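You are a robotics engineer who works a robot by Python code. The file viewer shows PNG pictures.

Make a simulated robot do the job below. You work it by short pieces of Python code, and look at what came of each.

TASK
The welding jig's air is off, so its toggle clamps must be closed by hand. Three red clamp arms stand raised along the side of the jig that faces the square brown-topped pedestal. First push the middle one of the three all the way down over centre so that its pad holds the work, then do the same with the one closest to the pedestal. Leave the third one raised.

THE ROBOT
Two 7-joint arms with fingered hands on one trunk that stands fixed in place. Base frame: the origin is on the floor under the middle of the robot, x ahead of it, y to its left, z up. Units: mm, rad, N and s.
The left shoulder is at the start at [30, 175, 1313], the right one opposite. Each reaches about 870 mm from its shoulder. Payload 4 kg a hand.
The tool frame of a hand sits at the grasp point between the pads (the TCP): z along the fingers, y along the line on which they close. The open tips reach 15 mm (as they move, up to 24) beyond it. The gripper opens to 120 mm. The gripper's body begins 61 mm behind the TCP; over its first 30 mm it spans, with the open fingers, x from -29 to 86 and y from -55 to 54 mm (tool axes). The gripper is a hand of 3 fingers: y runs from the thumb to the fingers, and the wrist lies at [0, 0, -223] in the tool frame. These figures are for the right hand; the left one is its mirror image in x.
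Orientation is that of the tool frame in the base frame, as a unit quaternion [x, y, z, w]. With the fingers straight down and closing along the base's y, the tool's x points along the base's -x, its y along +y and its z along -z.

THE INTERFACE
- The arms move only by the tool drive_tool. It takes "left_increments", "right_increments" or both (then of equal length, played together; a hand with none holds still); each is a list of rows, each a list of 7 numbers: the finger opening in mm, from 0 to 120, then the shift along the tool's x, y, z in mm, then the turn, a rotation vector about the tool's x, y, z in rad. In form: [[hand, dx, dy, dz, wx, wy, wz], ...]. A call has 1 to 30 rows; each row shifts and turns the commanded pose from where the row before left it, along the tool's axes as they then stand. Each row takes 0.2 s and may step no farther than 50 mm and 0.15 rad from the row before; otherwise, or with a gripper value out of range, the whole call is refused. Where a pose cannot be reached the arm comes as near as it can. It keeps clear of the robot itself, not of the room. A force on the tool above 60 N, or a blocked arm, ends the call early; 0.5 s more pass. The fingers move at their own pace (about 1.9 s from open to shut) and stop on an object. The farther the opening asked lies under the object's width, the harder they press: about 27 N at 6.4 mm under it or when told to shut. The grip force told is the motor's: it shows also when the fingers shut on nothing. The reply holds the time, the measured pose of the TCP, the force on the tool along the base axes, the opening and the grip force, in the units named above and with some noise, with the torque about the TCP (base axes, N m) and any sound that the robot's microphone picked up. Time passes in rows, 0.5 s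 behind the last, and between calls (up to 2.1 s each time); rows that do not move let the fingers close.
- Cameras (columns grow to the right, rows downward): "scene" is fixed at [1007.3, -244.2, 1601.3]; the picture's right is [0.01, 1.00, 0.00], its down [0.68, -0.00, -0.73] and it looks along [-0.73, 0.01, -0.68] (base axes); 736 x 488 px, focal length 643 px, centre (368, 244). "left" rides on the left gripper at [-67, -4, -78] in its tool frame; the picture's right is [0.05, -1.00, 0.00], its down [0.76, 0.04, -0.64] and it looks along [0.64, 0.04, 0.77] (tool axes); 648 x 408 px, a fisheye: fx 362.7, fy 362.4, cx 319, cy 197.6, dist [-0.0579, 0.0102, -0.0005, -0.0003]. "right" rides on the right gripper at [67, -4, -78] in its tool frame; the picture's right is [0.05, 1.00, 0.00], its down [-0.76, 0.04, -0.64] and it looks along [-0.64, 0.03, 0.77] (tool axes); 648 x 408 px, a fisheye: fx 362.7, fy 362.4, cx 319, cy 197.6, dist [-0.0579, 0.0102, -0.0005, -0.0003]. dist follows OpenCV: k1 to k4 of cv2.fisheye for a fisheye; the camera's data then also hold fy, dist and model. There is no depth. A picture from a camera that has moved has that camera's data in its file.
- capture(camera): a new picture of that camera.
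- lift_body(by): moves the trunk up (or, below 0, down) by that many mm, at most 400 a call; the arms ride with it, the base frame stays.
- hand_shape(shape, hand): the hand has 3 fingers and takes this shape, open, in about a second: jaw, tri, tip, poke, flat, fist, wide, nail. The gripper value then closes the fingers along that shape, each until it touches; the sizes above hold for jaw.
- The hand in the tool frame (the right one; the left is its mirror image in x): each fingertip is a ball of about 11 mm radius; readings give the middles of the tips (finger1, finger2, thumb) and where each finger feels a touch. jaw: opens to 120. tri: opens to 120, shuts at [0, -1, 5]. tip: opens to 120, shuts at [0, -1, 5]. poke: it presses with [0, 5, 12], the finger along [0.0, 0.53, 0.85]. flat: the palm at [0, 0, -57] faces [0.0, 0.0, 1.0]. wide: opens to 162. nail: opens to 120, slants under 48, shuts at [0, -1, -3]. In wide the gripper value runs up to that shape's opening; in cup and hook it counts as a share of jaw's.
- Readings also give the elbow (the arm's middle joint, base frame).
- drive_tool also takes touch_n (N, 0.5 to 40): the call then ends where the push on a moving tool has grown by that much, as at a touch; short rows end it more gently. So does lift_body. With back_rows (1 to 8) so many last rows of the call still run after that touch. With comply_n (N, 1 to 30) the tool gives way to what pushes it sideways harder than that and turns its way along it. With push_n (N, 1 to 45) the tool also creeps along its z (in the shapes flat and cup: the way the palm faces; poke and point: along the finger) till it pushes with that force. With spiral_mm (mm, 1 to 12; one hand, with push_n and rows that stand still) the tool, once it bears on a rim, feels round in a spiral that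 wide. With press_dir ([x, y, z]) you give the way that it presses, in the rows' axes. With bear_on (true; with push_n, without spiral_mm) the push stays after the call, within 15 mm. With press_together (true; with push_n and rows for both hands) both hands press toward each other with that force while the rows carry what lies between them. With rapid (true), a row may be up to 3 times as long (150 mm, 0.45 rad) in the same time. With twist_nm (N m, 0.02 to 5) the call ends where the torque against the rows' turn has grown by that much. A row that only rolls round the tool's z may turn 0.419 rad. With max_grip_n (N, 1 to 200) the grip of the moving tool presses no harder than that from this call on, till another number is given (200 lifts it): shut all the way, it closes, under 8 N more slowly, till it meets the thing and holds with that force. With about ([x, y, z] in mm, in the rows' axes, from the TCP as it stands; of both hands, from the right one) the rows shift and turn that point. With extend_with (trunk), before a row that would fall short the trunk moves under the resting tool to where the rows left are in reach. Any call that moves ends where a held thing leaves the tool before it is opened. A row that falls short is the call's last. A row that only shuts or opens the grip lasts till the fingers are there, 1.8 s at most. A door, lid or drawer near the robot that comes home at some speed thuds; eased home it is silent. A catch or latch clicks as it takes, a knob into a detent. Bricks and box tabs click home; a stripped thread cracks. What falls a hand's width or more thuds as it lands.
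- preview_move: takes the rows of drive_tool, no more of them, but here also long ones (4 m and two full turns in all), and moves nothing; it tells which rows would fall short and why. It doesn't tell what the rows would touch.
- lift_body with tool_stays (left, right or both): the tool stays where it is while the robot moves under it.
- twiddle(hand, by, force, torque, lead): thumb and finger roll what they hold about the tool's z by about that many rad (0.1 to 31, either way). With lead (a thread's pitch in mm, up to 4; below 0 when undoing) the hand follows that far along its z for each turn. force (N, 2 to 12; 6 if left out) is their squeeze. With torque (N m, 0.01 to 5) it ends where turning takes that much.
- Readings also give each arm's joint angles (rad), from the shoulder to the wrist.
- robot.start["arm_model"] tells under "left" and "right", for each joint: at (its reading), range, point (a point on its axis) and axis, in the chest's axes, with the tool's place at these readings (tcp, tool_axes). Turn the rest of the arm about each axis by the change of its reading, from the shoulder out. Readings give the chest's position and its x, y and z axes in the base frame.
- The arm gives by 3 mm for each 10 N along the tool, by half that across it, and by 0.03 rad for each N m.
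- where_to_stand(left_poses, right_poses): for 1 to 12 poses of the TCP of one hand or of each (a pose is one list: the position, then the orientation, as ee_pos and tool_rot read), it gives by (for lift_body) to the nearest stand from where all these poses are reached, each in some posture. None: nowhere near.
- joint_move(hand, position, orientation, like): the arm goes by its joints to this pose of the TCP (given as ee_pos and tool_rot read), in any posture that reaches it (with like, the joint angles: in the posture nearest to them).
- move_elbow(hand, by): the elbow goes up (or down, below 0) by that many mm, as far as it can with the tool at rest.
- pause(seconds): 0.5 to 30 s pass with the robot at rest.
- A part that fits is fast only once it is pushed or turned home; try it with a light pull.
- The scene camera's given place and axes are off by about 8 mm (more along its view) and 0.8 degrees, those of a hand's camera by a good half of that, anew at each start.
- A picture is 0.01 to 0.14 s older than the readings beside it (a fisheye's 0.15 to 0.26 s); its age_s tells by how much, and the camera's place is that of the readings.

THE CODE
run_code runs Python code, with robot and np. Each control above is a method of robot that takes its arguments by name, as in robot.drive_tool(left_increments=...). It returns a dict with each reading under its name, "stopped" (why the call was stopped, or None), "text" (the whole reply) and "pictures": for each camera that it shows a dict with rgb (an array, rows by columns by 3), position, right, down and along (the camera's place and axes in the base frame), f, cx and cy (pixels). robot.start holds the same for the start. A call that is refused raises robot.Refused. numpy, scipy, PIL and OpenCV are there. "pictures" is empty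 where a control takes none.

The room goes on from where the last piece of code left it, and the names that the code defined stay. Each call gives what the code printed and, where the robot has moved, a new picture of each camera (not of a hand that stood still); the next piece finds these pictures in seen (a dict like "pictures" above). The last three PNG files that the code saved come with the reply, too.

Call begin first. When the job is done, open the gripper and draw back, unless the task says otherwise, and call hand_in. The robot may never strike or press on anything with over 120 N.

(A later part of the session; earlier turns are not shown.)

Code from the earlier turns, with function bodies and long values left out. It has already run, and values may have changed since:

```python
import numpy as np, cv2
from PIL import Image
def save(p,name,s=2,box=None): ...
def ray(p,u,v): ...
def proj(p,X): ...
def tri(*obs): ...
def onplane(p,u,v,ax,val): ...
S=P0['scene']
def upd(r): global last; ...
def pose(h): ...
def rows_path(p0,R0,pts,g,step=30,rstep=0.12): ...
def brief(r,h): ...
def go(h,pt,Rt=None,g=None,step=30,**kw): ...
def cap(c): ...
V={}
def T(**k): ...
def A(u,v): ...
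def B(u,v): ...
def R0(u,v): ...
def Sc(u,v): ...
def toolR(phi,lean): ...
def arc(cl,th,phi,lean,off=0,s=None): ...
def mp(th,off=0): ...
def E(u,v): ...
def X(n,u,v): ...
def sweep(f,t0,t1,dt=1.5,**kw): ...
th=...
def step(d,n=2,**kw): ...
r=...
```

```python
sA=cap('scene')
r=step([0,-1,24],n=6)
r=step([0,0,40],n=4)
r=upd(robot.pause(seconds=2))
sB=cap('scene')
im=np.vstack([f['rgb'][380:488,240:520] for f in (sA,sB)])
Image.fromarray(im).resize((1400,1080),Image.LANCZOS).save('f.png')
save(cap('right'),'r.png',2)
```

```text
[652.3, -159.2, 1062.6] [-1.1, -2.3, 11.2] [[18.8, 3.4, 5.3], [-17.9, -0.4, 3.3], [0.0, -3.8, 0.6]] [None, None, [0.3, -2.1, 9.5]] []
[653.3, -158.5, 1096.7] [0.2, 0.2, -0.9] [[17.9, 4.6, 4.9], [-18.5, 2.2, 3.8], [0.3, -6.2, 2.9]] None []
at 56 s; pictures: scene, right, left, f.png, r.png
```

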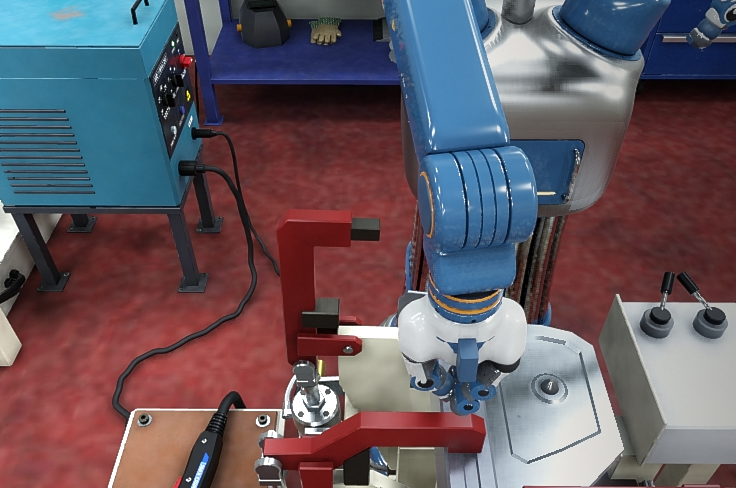

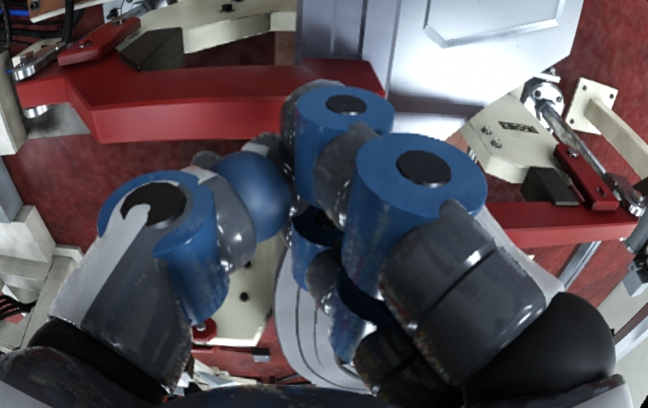

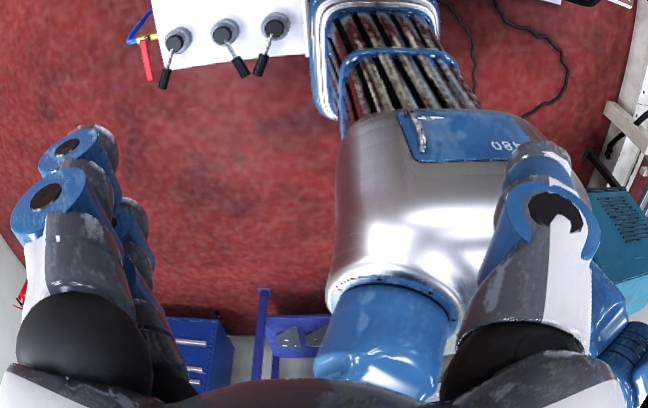

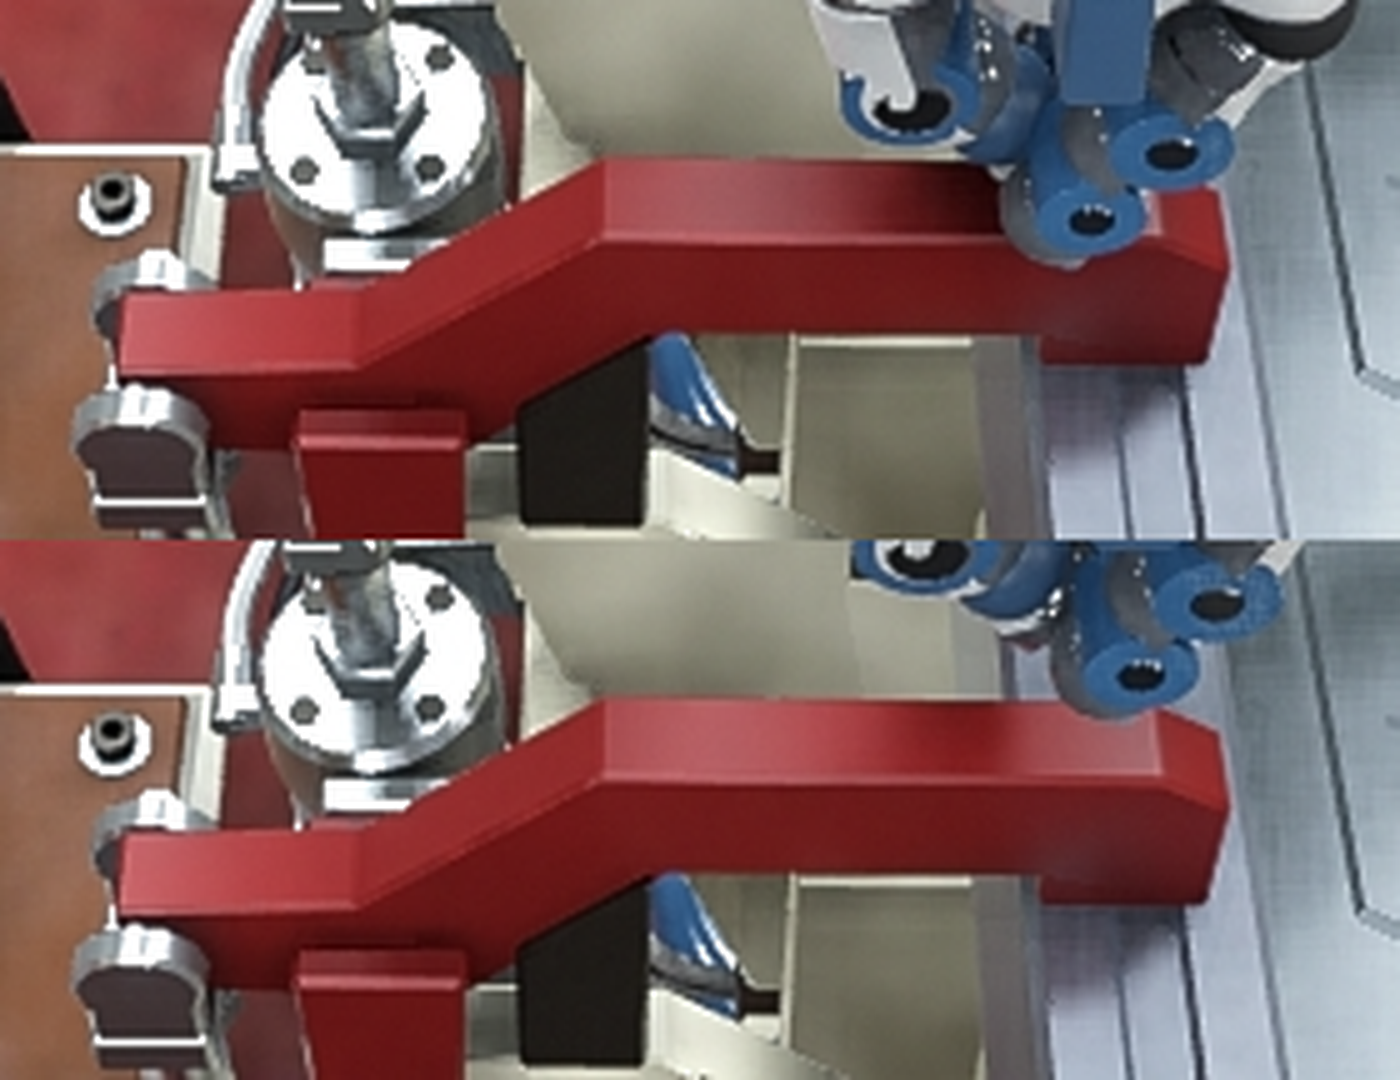

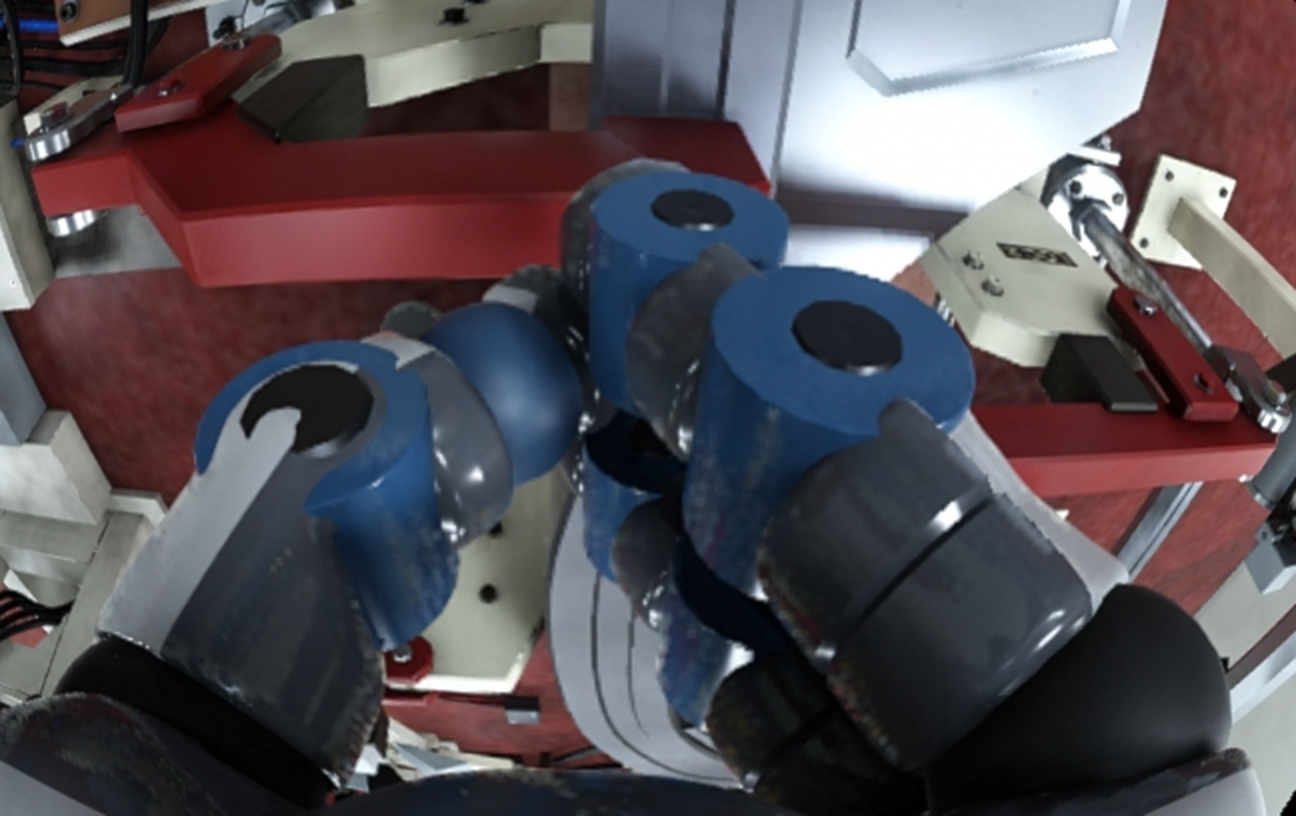

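```python
p,Rc=pose('right')
pts=[([640,-135,1150],toolR(0,10)),([565,-130,1115],toolR(0,55))]
print(robot.preview_move(right_increments=rows_path(p,Rc,pts,0,step=200,rstep=1))['text'])
r=go('right',*pts[0],step=20)
r=go('right',*pts[1],step=15)
print(r['right_elbow'])
V['f']=cap('right')
save(V['f'],'r.png',4,(120,0,440,200))
```

```text
every row is in reach
right fingertips at the last pose, as now bent (base frame): [[560.0, -125.0, 1100.0], [579.0, -126.0, 1127.0], [568.0, -137.0, 1115.0]]
right t 59.7 stop None pos [641.9, -135.4, 1152.1] q [0.0, 0.996, -0.001, 0.086] F [-0.5, 0.0, 0.6] T [0.02, 0.0, 0.01] w 0.0
right t 61.8 stop None pos [564.5, -128.6, 1114.6] q [0.0, 0.886, -0.002, 0.463] F [0.0, 1.0, 0.6] T [0.02, 0.0, 0.01] w 0.0
[252.2, 1.4, 1489.3]
at 62 s; pictures: scene, right, r.png
```

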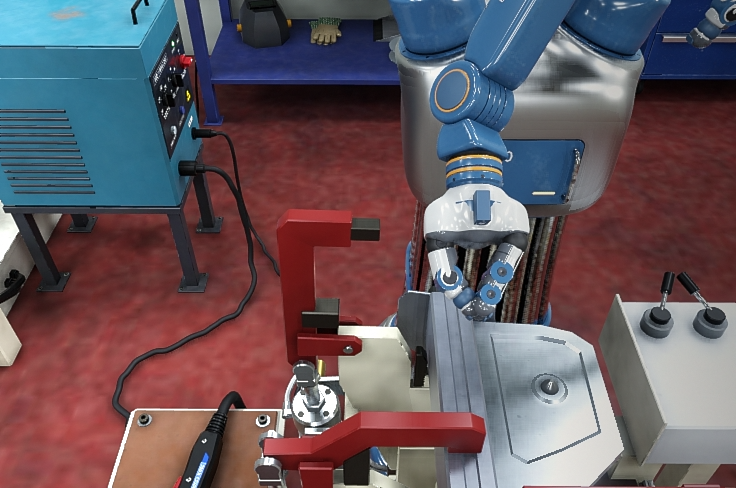

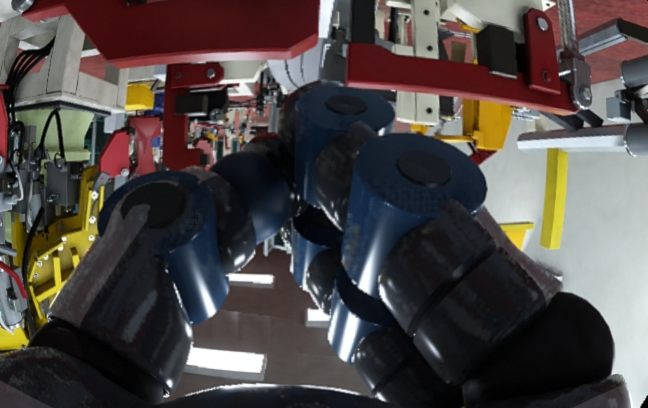

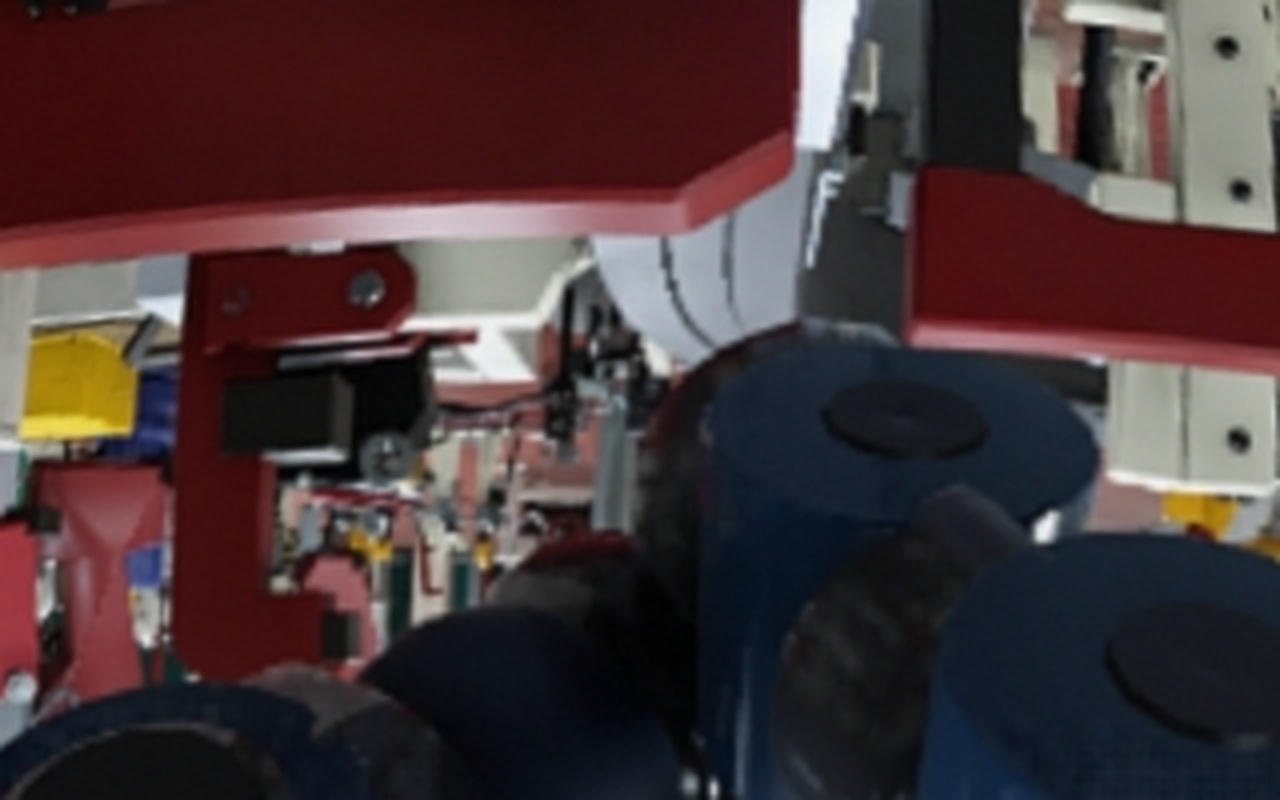

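```python
r=go('right',[562,-135,1075],toolR(0,33),step=10,touch_n=8)
V['f']=cap('right')
save(V['f'],'r.png',4,(60,0,400,160))
```

```text
right t 66.6 stop None pos [562.3, -135.7, 1073.7] q [0.003, 0.959, 0.0, 0.282] F [-0.1, 0.9, 0.8] T [0.01, -0.01, 0.02] w 0.0
at 67 s; pictures: scene, right, r.png
```

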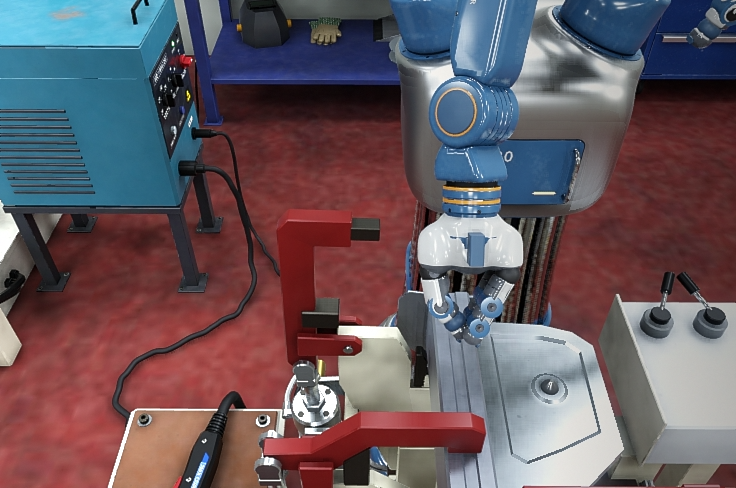

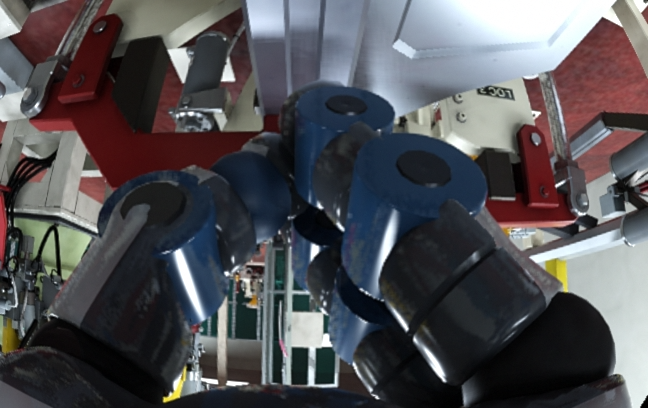

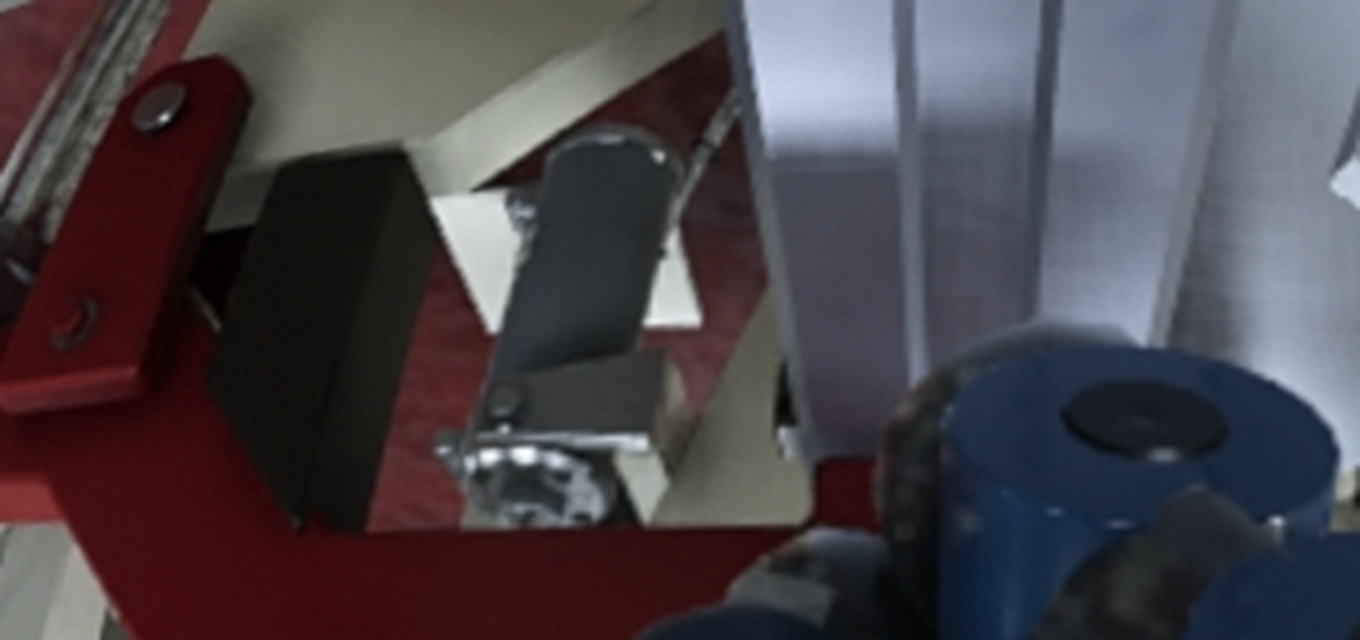

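```python
r=go('right',[562,-110,1085],toolR(0,42),step=10,touch_n=8)
V['g']=cap('right')
save(V['g'],'r.png',5,(80,0,360,140))
c=V['g']
```

```text
right t 70.9 stop None pos [560.6, -110.3, 1085.4] q [-0.001, 0.934, 0.003, 0.358] F [-0.3, -0.1, 0.2] T [0.01, 0.03, 0.01] w 0.0
at 72 s; pictures: scene, right, r.png
```

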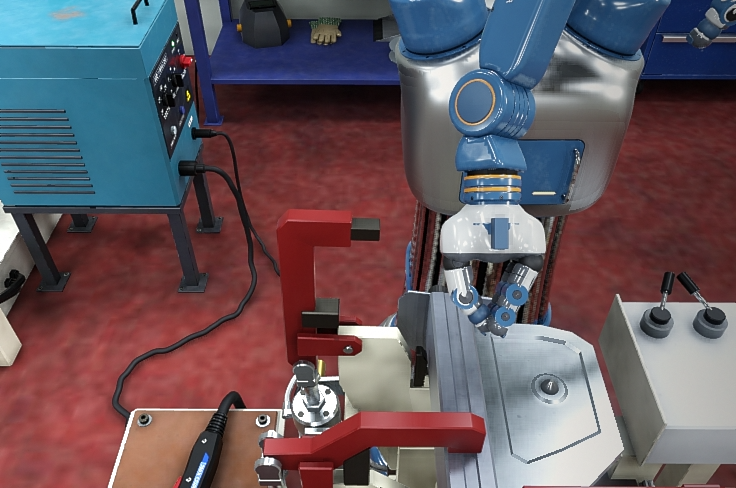

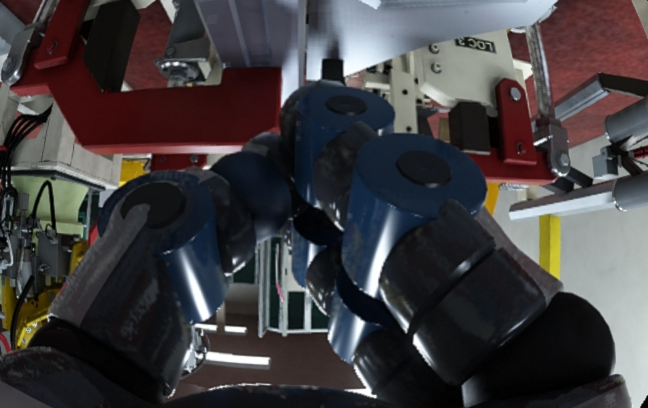

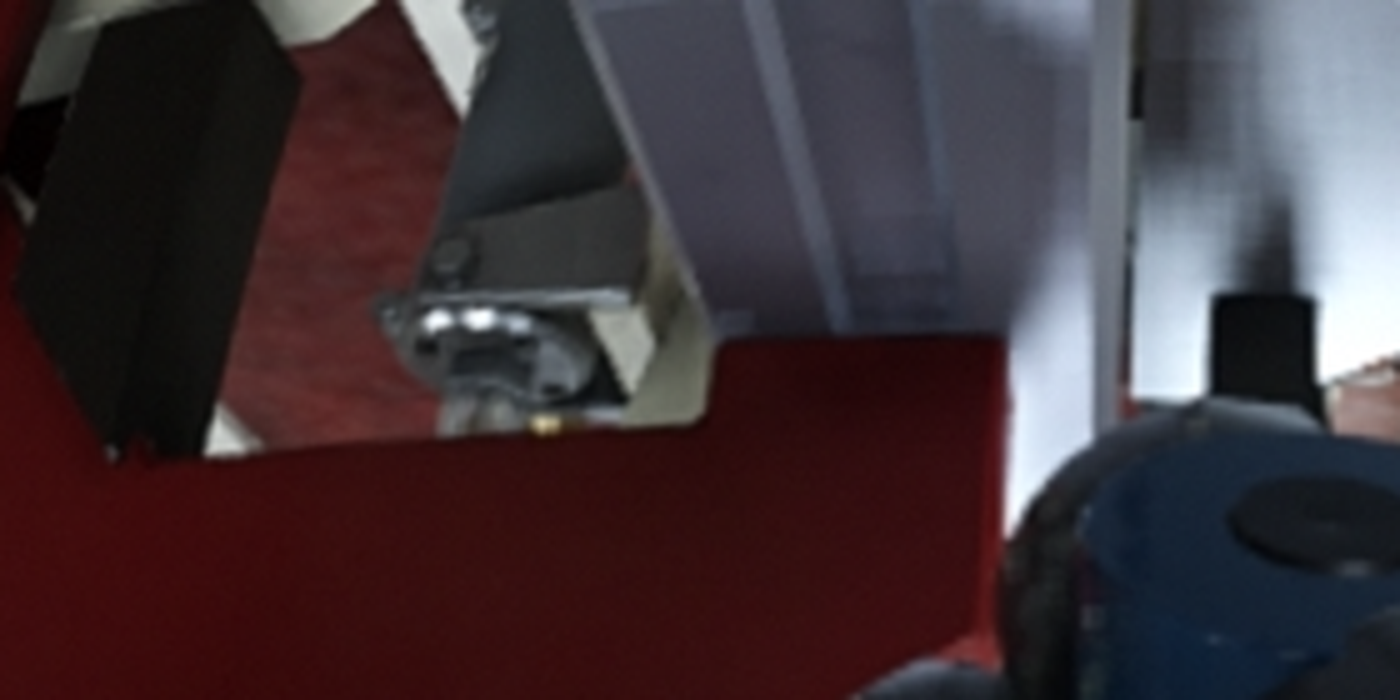

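```python
N=dict(x=490.5,y=-272.4,z=982.3,s=160,h=70)
def np_(th,off=0): return arc(N,th,max(th,0)*75/90,0,off)
p,Rc=pose('right')
pts=[([565,-120,1160],toolR(0,25)),([560,-140,1250],toolR(0,15)),([540,-410,1250],toolR(20,10)),([495,-430,1190],toolR(70,0)),np_(90,28)]
arcp=[np_(t) for t in (90,75,60,45,30,15,0,-5)]
print([a.round(0).tolist() for a,b in arcp])
print(robot.preview_move(right_increments=rows_path(p,Rc,pts+arcp,0,step=200,rstep=1))['text'])
for q in pts[:3]:
    r=go('right',*q,step=25); print(r['right_elbow'])
    if r['stopped']: break
```

```text
[[490.0, -357.0, 1143.0], [490.0, -313.0, 1160.0], [490.0, -266.0, 1164.0], [490.0, -219.0, 1156.0], [490.0, -176.0, 1136.0], [490.0, -140.0, 1106.0], [490.0, -112.0, 1067.0], [490.0, -106.0, 1053.0]]
right hand would fall short: row 5, 6 (row 5: joint 6 at its end (1 is at the shoulder); short by 12.0 mm and 0.157 rad; another posture of the arm reaches the last pose; with extend_with the robot looks for a place from which the rows are in reach)
right fingertips at the last pose, as now bent (base frame): [[473.0, -101.0, 1048.0], [507.0, -102.0, 1048.0], [490.0, -113.0, 1050.0]]
right t 75.2 stop None pos [564.9, -119.1, 1158.0] q [-0.001, 0.976, -0.003, 0.217] F [0.0, 0.4, 0.1] T [0.0, 0.01, 0.0] w 0.0
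[247.6, -186.0, 1565.0]
right t 76.7 stop None pos [559.9, -139.8, 1252.3] q [0.001, 0.991, -0.001, 0.13] F [-0.4, 0.0, -0.2] T [0.0, 0.04, 0.0] w 0.0
[223.9, -227.4, 1578.3]
right t 79.6 stop None pos [538.4, -410.6, 1247.4] q [0.014, 0.98, 0.176, 0.088] F [0.9, 0.4, 0.1] T [0.01, 0.01, -0.01] w 0.0
[222.3, -364.0, 1511.6]
at 80 s; pictures: scene, right
```

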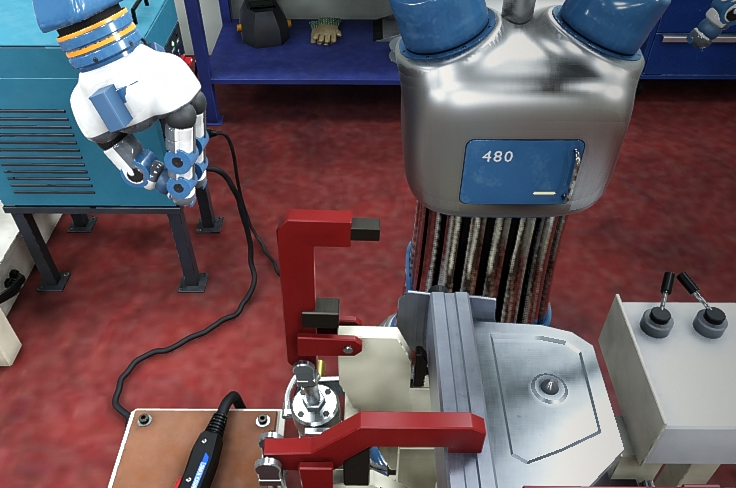

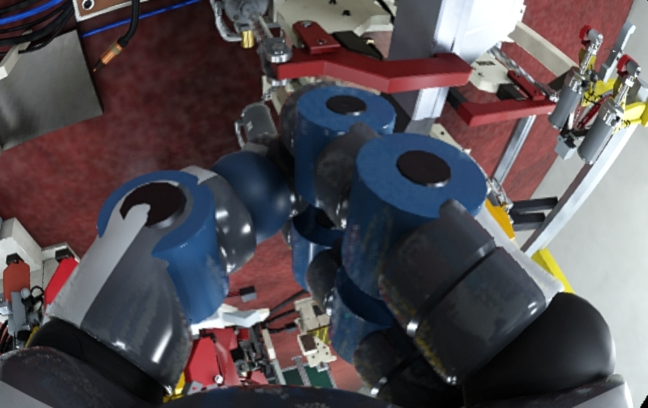

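```python
p,Rc=pose('right')
for ph,le in ((65,0),(60,0),(65,8),(70,10),(62,6)):
    f=lambda th,off=0: arc(N,th,max(th,0)*ph/90,le*max(th,0)/90,off)
    pts=[([495,-420,1190],toolR(ph-5,le)),f(90,28)]+[f(t) for t in (90,75,60,45,30,15,0,-5)]
    print(ph,le,robot.preview_move(right_increments=rows_path(p,Rc,pts,0,step=200,rstep=1))['text'].split('\n')[0])
```

```text
65 0 every row is in reach
60 0 every row is in reach
65 8 every row is in reach
70 10 every row is in reach
62 6 every row is in reach
at 83 s; pictures: scene
```

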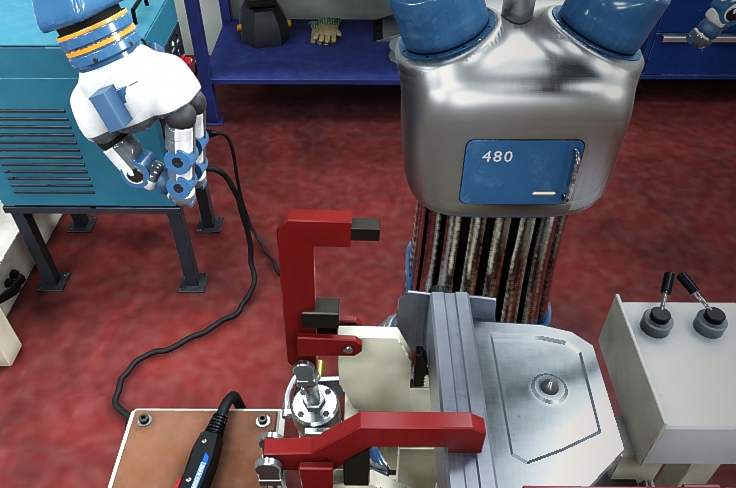

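```python
def np_(th,off=0): return arc(N,th,max(th,0)*65/90,5*max(th,0)/90,off)
r=go('right',[495,-420,1190],toolR(60,5),step=20)
r=go('right',*np_(90,28),step=12); print(np_(90,28)[0],r['right_joint angles'],r['right_elbow'])
V['h']=cap('right'); save(V['h'],'r.png',2)
```

```text
right t 87.1 stop None pos [496.7, -418.8, 1192.0] q [0.021, 0.866, 0.497, 0.039] F [0.0, 0.6, 0.3] T [0.01, -0.01, 0.0] w 0.0
right t 88.8 stop None pos [489.7, -385.4, 1144.5] q [0.026, 0.843, 0.537, 0.034] F [0.7, -0.3, -0.5] T [0.01, -0.01, 0.02] w 0.0
[ 490.10779916 -384.96286556 1144.19454532] [0.873, 1.035, 0.291, 0.899, 0.403, 1.67, -2.244] [233.3, -435.2, 1369.0]
at 89 s; pictures: scene, right, r.png
```

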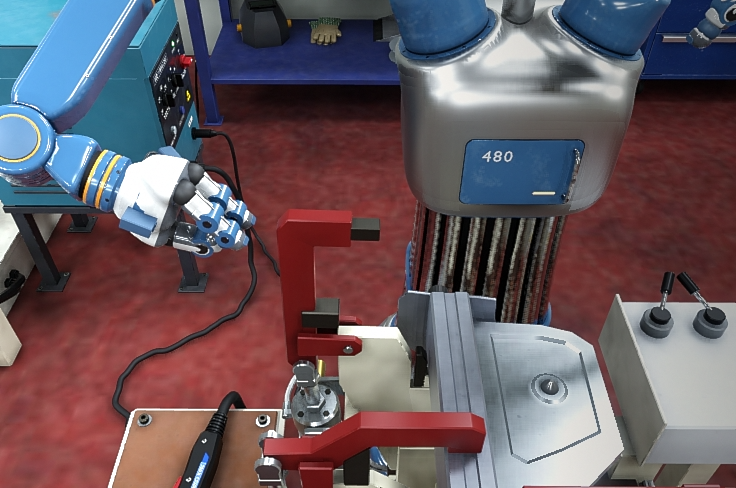

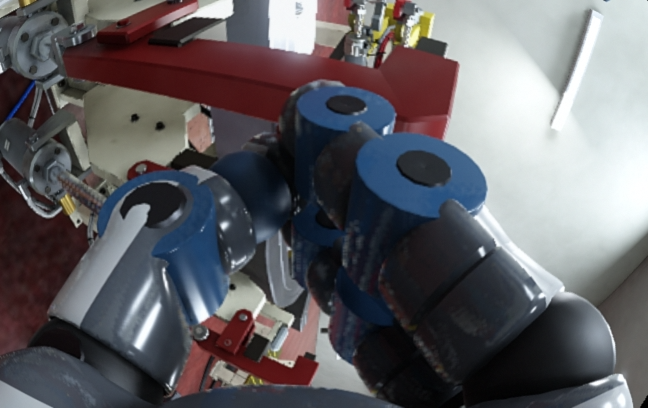

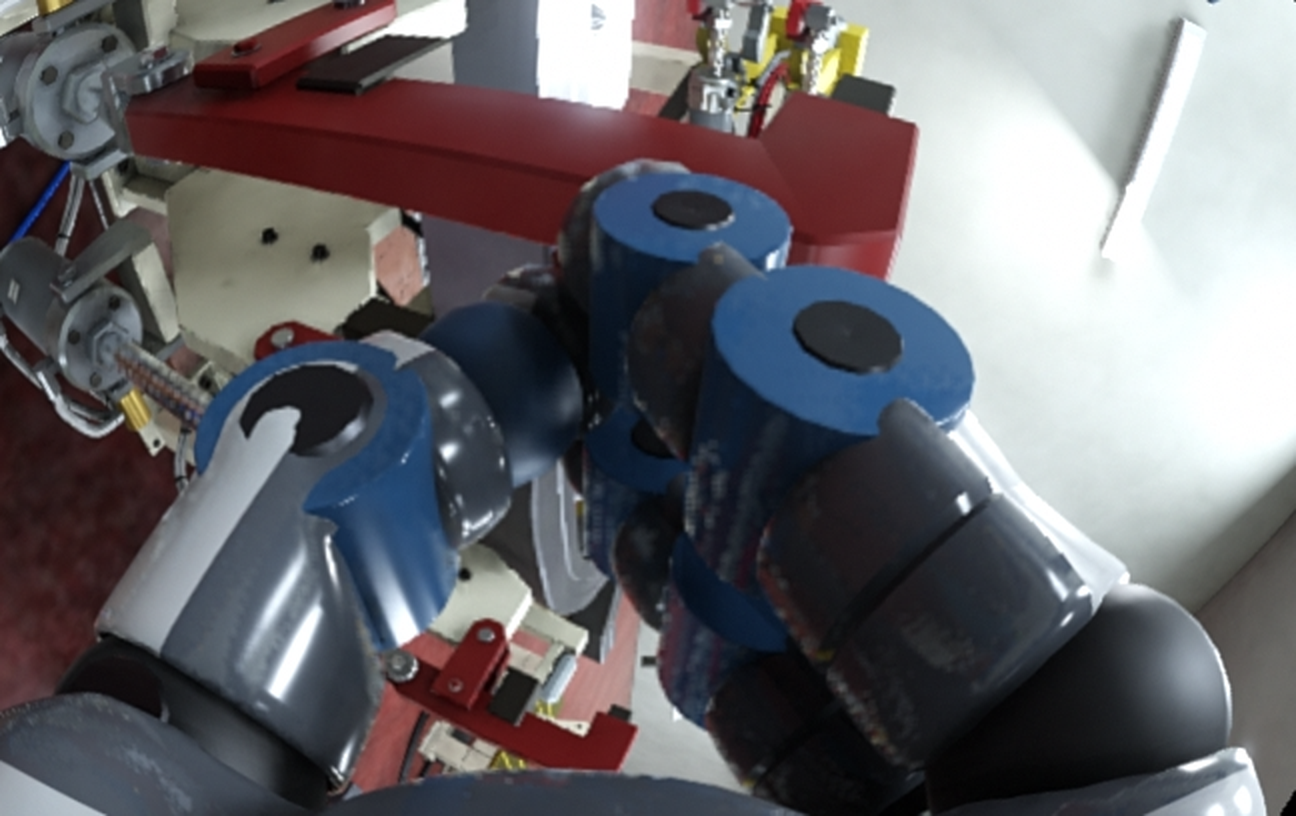

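```python
def H(u,v): return (V['h'],u/2-.25,v/2-.25)
print('top near',tri(A(487,710),B(198,287),H(897,232)))
print('inner',tri(A(543,603),B(352,213),H(758,140)))
print('tip low',tri(A(725,620),B(575,230),H(790,95)))
print('tip up',tri(B(602,292),H(917,127)))
print('link pin',tri(A(270,222),R0(450,362),H(245,47)))
r=go('right',*np_(90,-8),step=3,touch_n=3)
```

```text
top near (array([ 484.2, -329. , 1174. ]), [[-1.6, -0.8], [3.7, -3.0], [2.6, 7.2]])
inner (array([ 482.9, -305.8, 1138.2]), [[-1.4, -1.3], [2.1, -0.7], [2.1, 3.2]])
tip low (array([ 484.5, -263.9, 1134.8]), [[-1.6, -0.6], [2.0, -0.6], [1.5, 1.3]])
tip up (array([ 483.7, -264.4, 1170.1]), [[0.7, -1.7], [0.0, 2.3]])
link pin (array([ 469.3, -322.6,  982.9]), [[-0.1, 0.3], [-0.1, -1.1], [0.8, 0.8]])
right t 94.7 stop stopped in row 13 (right hand): the force on the tool changed by as much as was asked; the commanded pose now lies on the row's line, as far along as the tool got pos [491.0, -355.7, 1142.6] q [0.023, 0.842, 0.537, 0.037] F [0.0, -1.2, -0.1] T [0.0, 0.03, -0.01] w 0.0
at 95 s; pictures: scene, right
```

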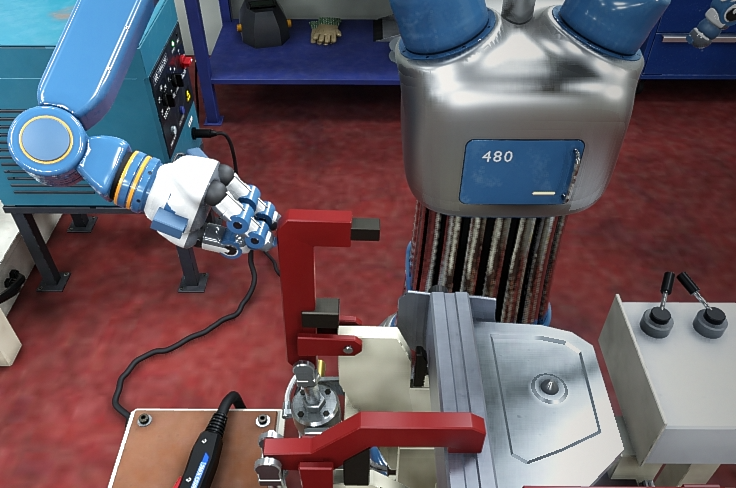

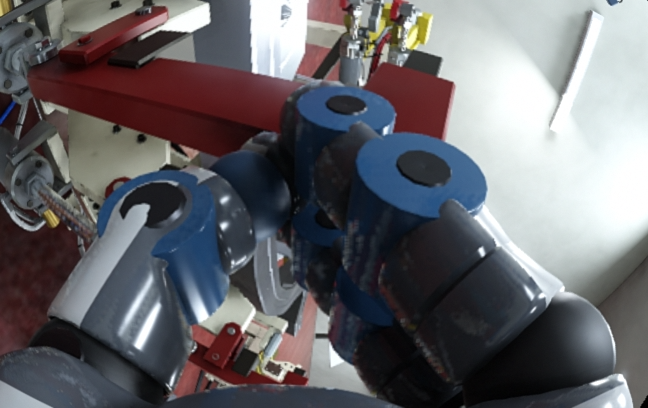

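```python
V['i']=seen['right']
save(V['i'],'r.png',5,(0,0,240,140))
# scene camera offset from known points on the near clamp
for nm,Xw,(u,v) in (('top near',[484,-329,1174],(275,78)),('tip up near',[484,-264,1172],(527,88)),('top far',[503,-329,1174],(272,125)),('inner far',[503,-306,1138],(377,226))):
    print(nm,(proj(S,Xw)-np.array(Sc(u,v)[1:])).round(1))
_,u,v=Sc(512,637)
for x in (512,516,520): print(onplane(S,u-3.5,v,0,x))
```

```text
top near [-4.8 -3.8]
tip up near [-5.7 -5.1]
top far [-5.7 -3.8]
inner far [-7.2 -3.3]
[ 512.  -270.3  968.4]
[ 516.  -270.1  973.6]
[ 520.  -269.9  978.7]
at 95 s; pictures: r.png
```

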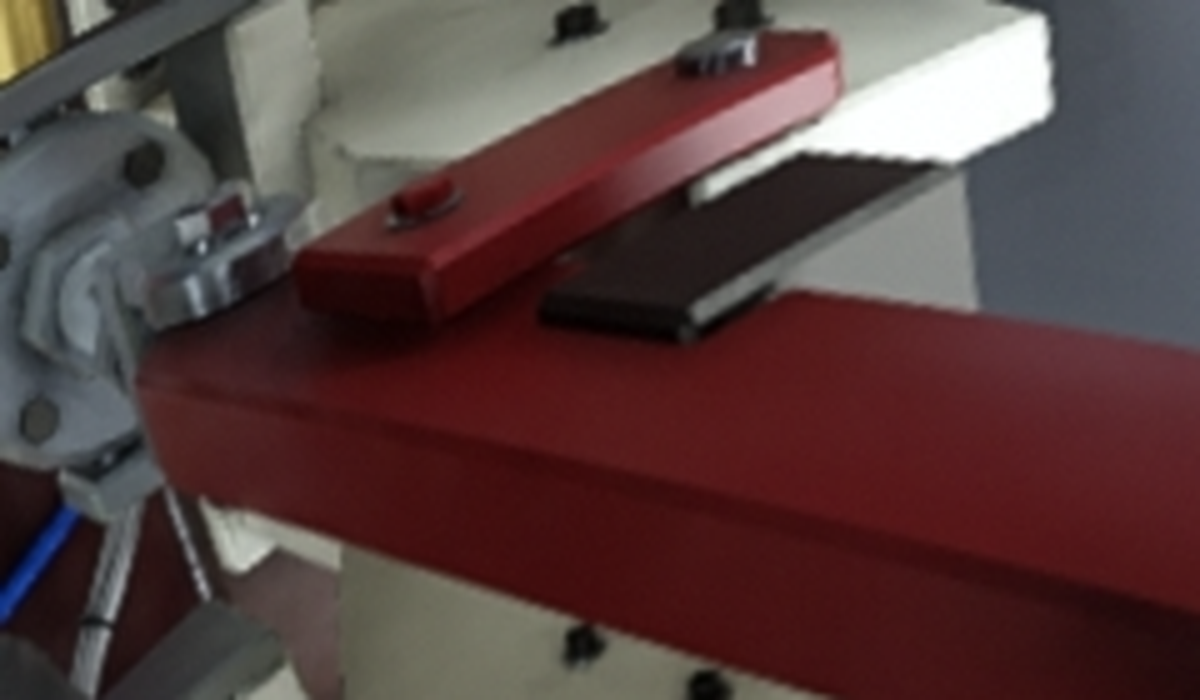

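```python
I=lambda u,v:(V['i'],u/5-.4,v/5-.4)
pv=tri(A(457,243),B(493,25),R0(620,380),I(718,45)); print(pv)
N=dict(x=492.5,y=float(pv[0][1]),z=float(pv[0][2]),s=160,h=float(pv[0][1])+341.5); print(N)
r=go('right',*np_(90,3),step=3)
r=go('right',*np_(90,0),step=3)
th=90
for t1 in (85,76):
    r=sweep(np_,th,t1,touch_n=28); th=t1
    if r['stopped']: break
```

```text
(array([ 469.1, -272. ,  980.6]), [[-0.6, 0.8], [0.6, -0.6], [-0.4, -0.4], [0.7, -0.3]])
{'x': 492.5, 'y': -272.0, 'z': 980.6, 's': 160, 'h': 69.5}
right t 97.6 stop None pos [491.8, -358.2, 1143.6] q [0.023, 0.843, 0.536, 0.037] F [-0.7, -0.7, -0.5] T [-0.01, -0.05, 0.01] w 0.0
right t 98.4 stop None pos [492.5, -356.6, 1142.8] q [0.023, 0.842, 0.537, 0.037] F [0.8, -0.8, -0.2] T [0.02, 0.0, -0.01] w 0.0
right t 100.0 stop None pos [490.7, -349.0, 1147.9] q [0.024, 0.86, 0.508, 0.039] F [0.7, -13.5, 0.8] T [-0.16, -0.01, -0.11] w 0.0
   >> right_touch: [-, [-11.1, -0.9, 11.8], -]
   nominal 85 [ 492.1 -341.7 1149.1] tips [[15.9, 4.6, 5.6], [-17.6, -1.0, 1.7], [-0.4, -9.4, 4.1]]
right t 101.6 stop None pos [490.9, -327.2, 1161.3] q [0.019, 0.891, 0.453, 0.036] F [1.2, -20.7, 2.5] T [-0.28, -0.05, -0.04] w 0.0
   >> right_touch: [-, [-10.1, -2.2, 11.4], [0.9, -9.9, 15.3]]
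   nominal 76 [ 492.2 -314.6 1157.8] tips [[15.9, 4.6, 5.6], [-18.4, -2.6, 2.0], [1.0, -10.6, 3.7]]
at 102 s; pictures: scene, right
```

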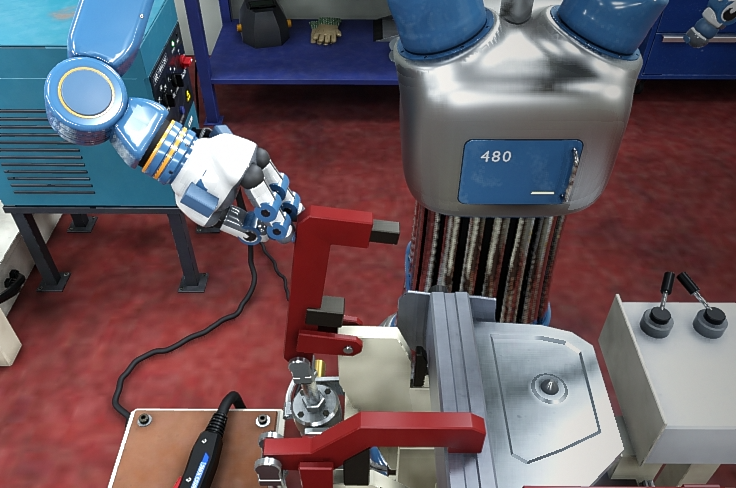

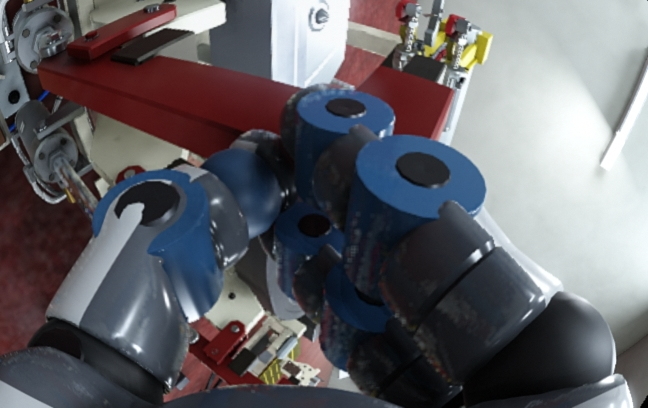

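```python
for t1 in (63,49,35):
    r=sweep(np_,th,t1,touch_n=25); th=t1
    if r['stopped'] or np.linalg.norm(r['right_force'])>35: break
```

```text
right t 103.9 stop None pos [491.5, -284.4, 1168.6] q [0.015, 0.923, 0.383, 0.03] F [-2.9, -17.5, 10.8] T [-0.19, -0.03, -0.04] w 0.0
   >> right_touch: [-, [-11.4, -1.1, 12.7], [0.9, -9.3, 15.3]]
   nominal 63 [ 492.2 -273.8 1162.6] tips [[16.3, 5.0, 5.8], [-16.7, -0.9, 2.6], [0.4, -8.9, 4.0]]
right t 106.3 stop None pos [490.9, -237.2, 1164.3] q [0.011, 0.953, 0.303, 0.027] F [-2.8, -13.0, 14.6] T [-0.14, -0.05, -0.02] w 0.0
   >> right_touch: [-, [-10.7, -0.1, 11.3], [0.3, -7.2, 14.4]]
   nominal 49 [ 492.3 -230.  1157.5] tips [[16.3, 5.0, 5.8], [-17.1, 0.3, 3.9], [0.8, -8.1, 3.0]]
right t 108.8 stop None pos [491.4, -192.9, 1150.3] q [0.006, 0.976, 0.217, 0.019] F [-2.1, -7.2, 15.7] T [-0.12, 0.0, -0.01] w 0.0
   >> right_touch: [-, [-10.6, 0.8, 10.5], [0.0, -5.5, 12.8]]
   nominal 35 [ 492.3 -188.7 1142. ] tips [[16.3, 5.0, 5.8], [-17.1, 0.3, 3.9], [-0.4, -7.3, 2.4]]
at 109 s; pictures: scene, right
```

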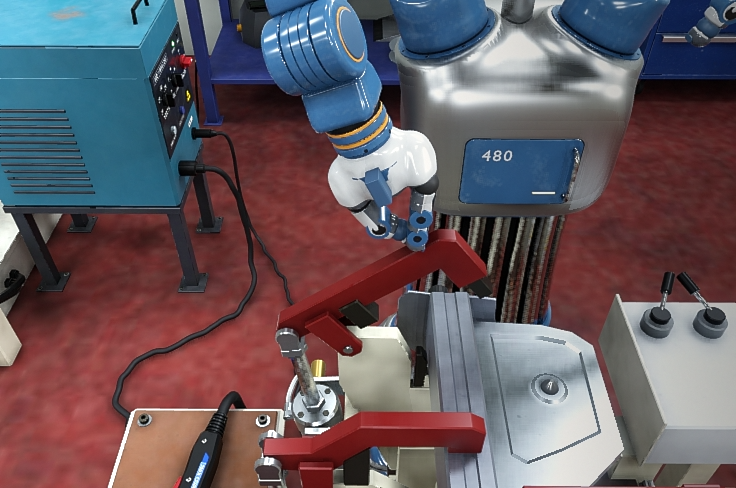

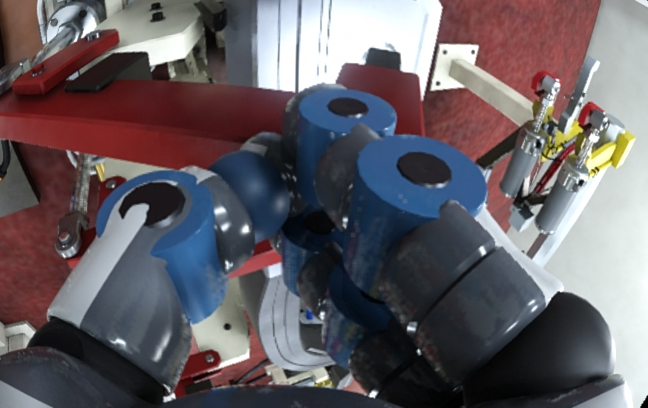

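```python
ok=True
for t1 in (22,12,5):
    r=sweep(np_,th,t1,dt=1.2,touch_n=20); th=t1
    if r['stopped'] or np.linalg.norm(r['right_force'])>35: ok=False;break
if ok:
    for i in range(12):
        r=step([0.1,1.2 if i<5 else 0.4,-3])
        if r['stopped'] or r['right_force'][2]>30: break
save(cap('scene'),'s.png',4,(260,220,560,460))
```

```text
right t 111.4 stop None pos [492.2, -154.8, 1127.5] q [0.0, 0.99, 0.14, 0.014] F [0.3, -3.2, 15.3] T [0.0, -0.03, -0.01] w 0.0
   >> right_touch: [-, [-10.7, 0.5, 11.2], [-0.4, -4.9, 13.1]]
   nominal 22 [ 492.4 -154.9 1119. ] tips [[16.3, 5.0, 5.8], [-17.2, 1.4, 4.7], [-0.4, -7.3, 2.4]]
right t 113.7 stop None pos [492.0, -132.2, 1104.1] q [0.003, 0.997, 0.081, 0.008] F [-2.1, 0.1, 14.0] T [0.0, -0.04, -0.01] w 0.0
   >> right_touch: [-, [-9.3, 1.8, 11.3], [0.1, -4.4, 12.5]]
   nominal 12 [ 492.4 -132.8 1096.6] tips [[16.3, 5.0, 5.8], [-16.9, 1.5, 3.8], [-0.5, -5.9, 2.1]]
right t 115.2 stop None pos [492.5, -118.7, 1087.3] q [0.002, 0.999, 0.035, 0.005] F [-2.5, 0.8, 13.7] T [-0.02, 0.0, 0.01] w 0.0
   >> right_touch: [-, [-9.9, 0.6, 10.3], [-1.1, -4.3, 12.7]]
   nominal 5 [ 492.5 -119.9 1078.7] tips [[16.3, 5.0, 5.8], [-16.9, 1.5, 3.8], [-0.5, -5.9, 2.1]]
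[493.1, -117.6, 1083.1] [0.6, 0.8, 12.8] [[16.1, 6.8, 5.9], [-16.9, 1.5, 3.8], [-0.5, -5.9, 2.1]] [None, None, [-0.9, -3.3, 13.1]] []
[493.1, -115.8, 1081.2] [-0.9, 1.5, 13.4] [[16.1, 6.8, 5.9], [-16.9, 1.5, 3.8], [-0.5, -5.9, 2.1]] [None, [-9.4, 2.5, 11.2], [-0.7, -4.3, 11.5]] []
[494.0, -114.4, 1077.9] [-1.1, 1.4, 12.8] [[16.1, 6.8, 5.9], [-16.9, 1.5, 3.8], [-0.5, -5.9, 2.1]] [None, [-9.9, 1.9, 11.4], [-0.7, -4.3, 11.8]] []
[492.5, -112.1, 1075.3] [-1.7, 1.3, 13.4] [[16.1, 6.8, 5.9], [-17.0, 3.4, 4.0], [-0.5, -5.9, 2.1]] [None, [-9.5, 2.2, 9.7], [-1.4, -3.1, 11.6]] []
[492.2, -111.4, 1073.8] [-2.1, 0.2, 16.9] [[16.1, 6.8, 5.9], [-17.0, 3.4, 4.0], [0.7, -5.1, 2.0]] [None, [-9.8, 4.1, 11.1], [0.4, -4.2, 12.9]] []
[492.1, -111.4, 1073.7] [-1.1, -0.1, 22.9] [[16.1, 6.8, 5.9], [-17.0, 3.4, 4.0], [0.7, -5.1, 2.0]] [None, [-11.6, 4.2, 13.3], [0.4, -4.7, 13.4]] []
[492.1, -111.4, 1073.5] [-1.4, -3.4, 29.8] [[16.1, 6.8, 5.9], [-17.0, 3.4, 4.0], [0.7, -5.1, 2.0]] [None, [-11.2, 4.5, 12.6], [1.3, -4.2, 13.2]] []
[492.2, -111.4, 1073.3] [-3.5, -4.0, 36.5] [[16.1, 6.8, 5.9], [-17.5, 2.0, 4.6], [-0.2, -4.8, 0.7]] [None, [-10.4, 4.8, 13.7], [0.9, -3.9, 12.8]] []
at 120 s; pictures: scene, right, s.png
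```

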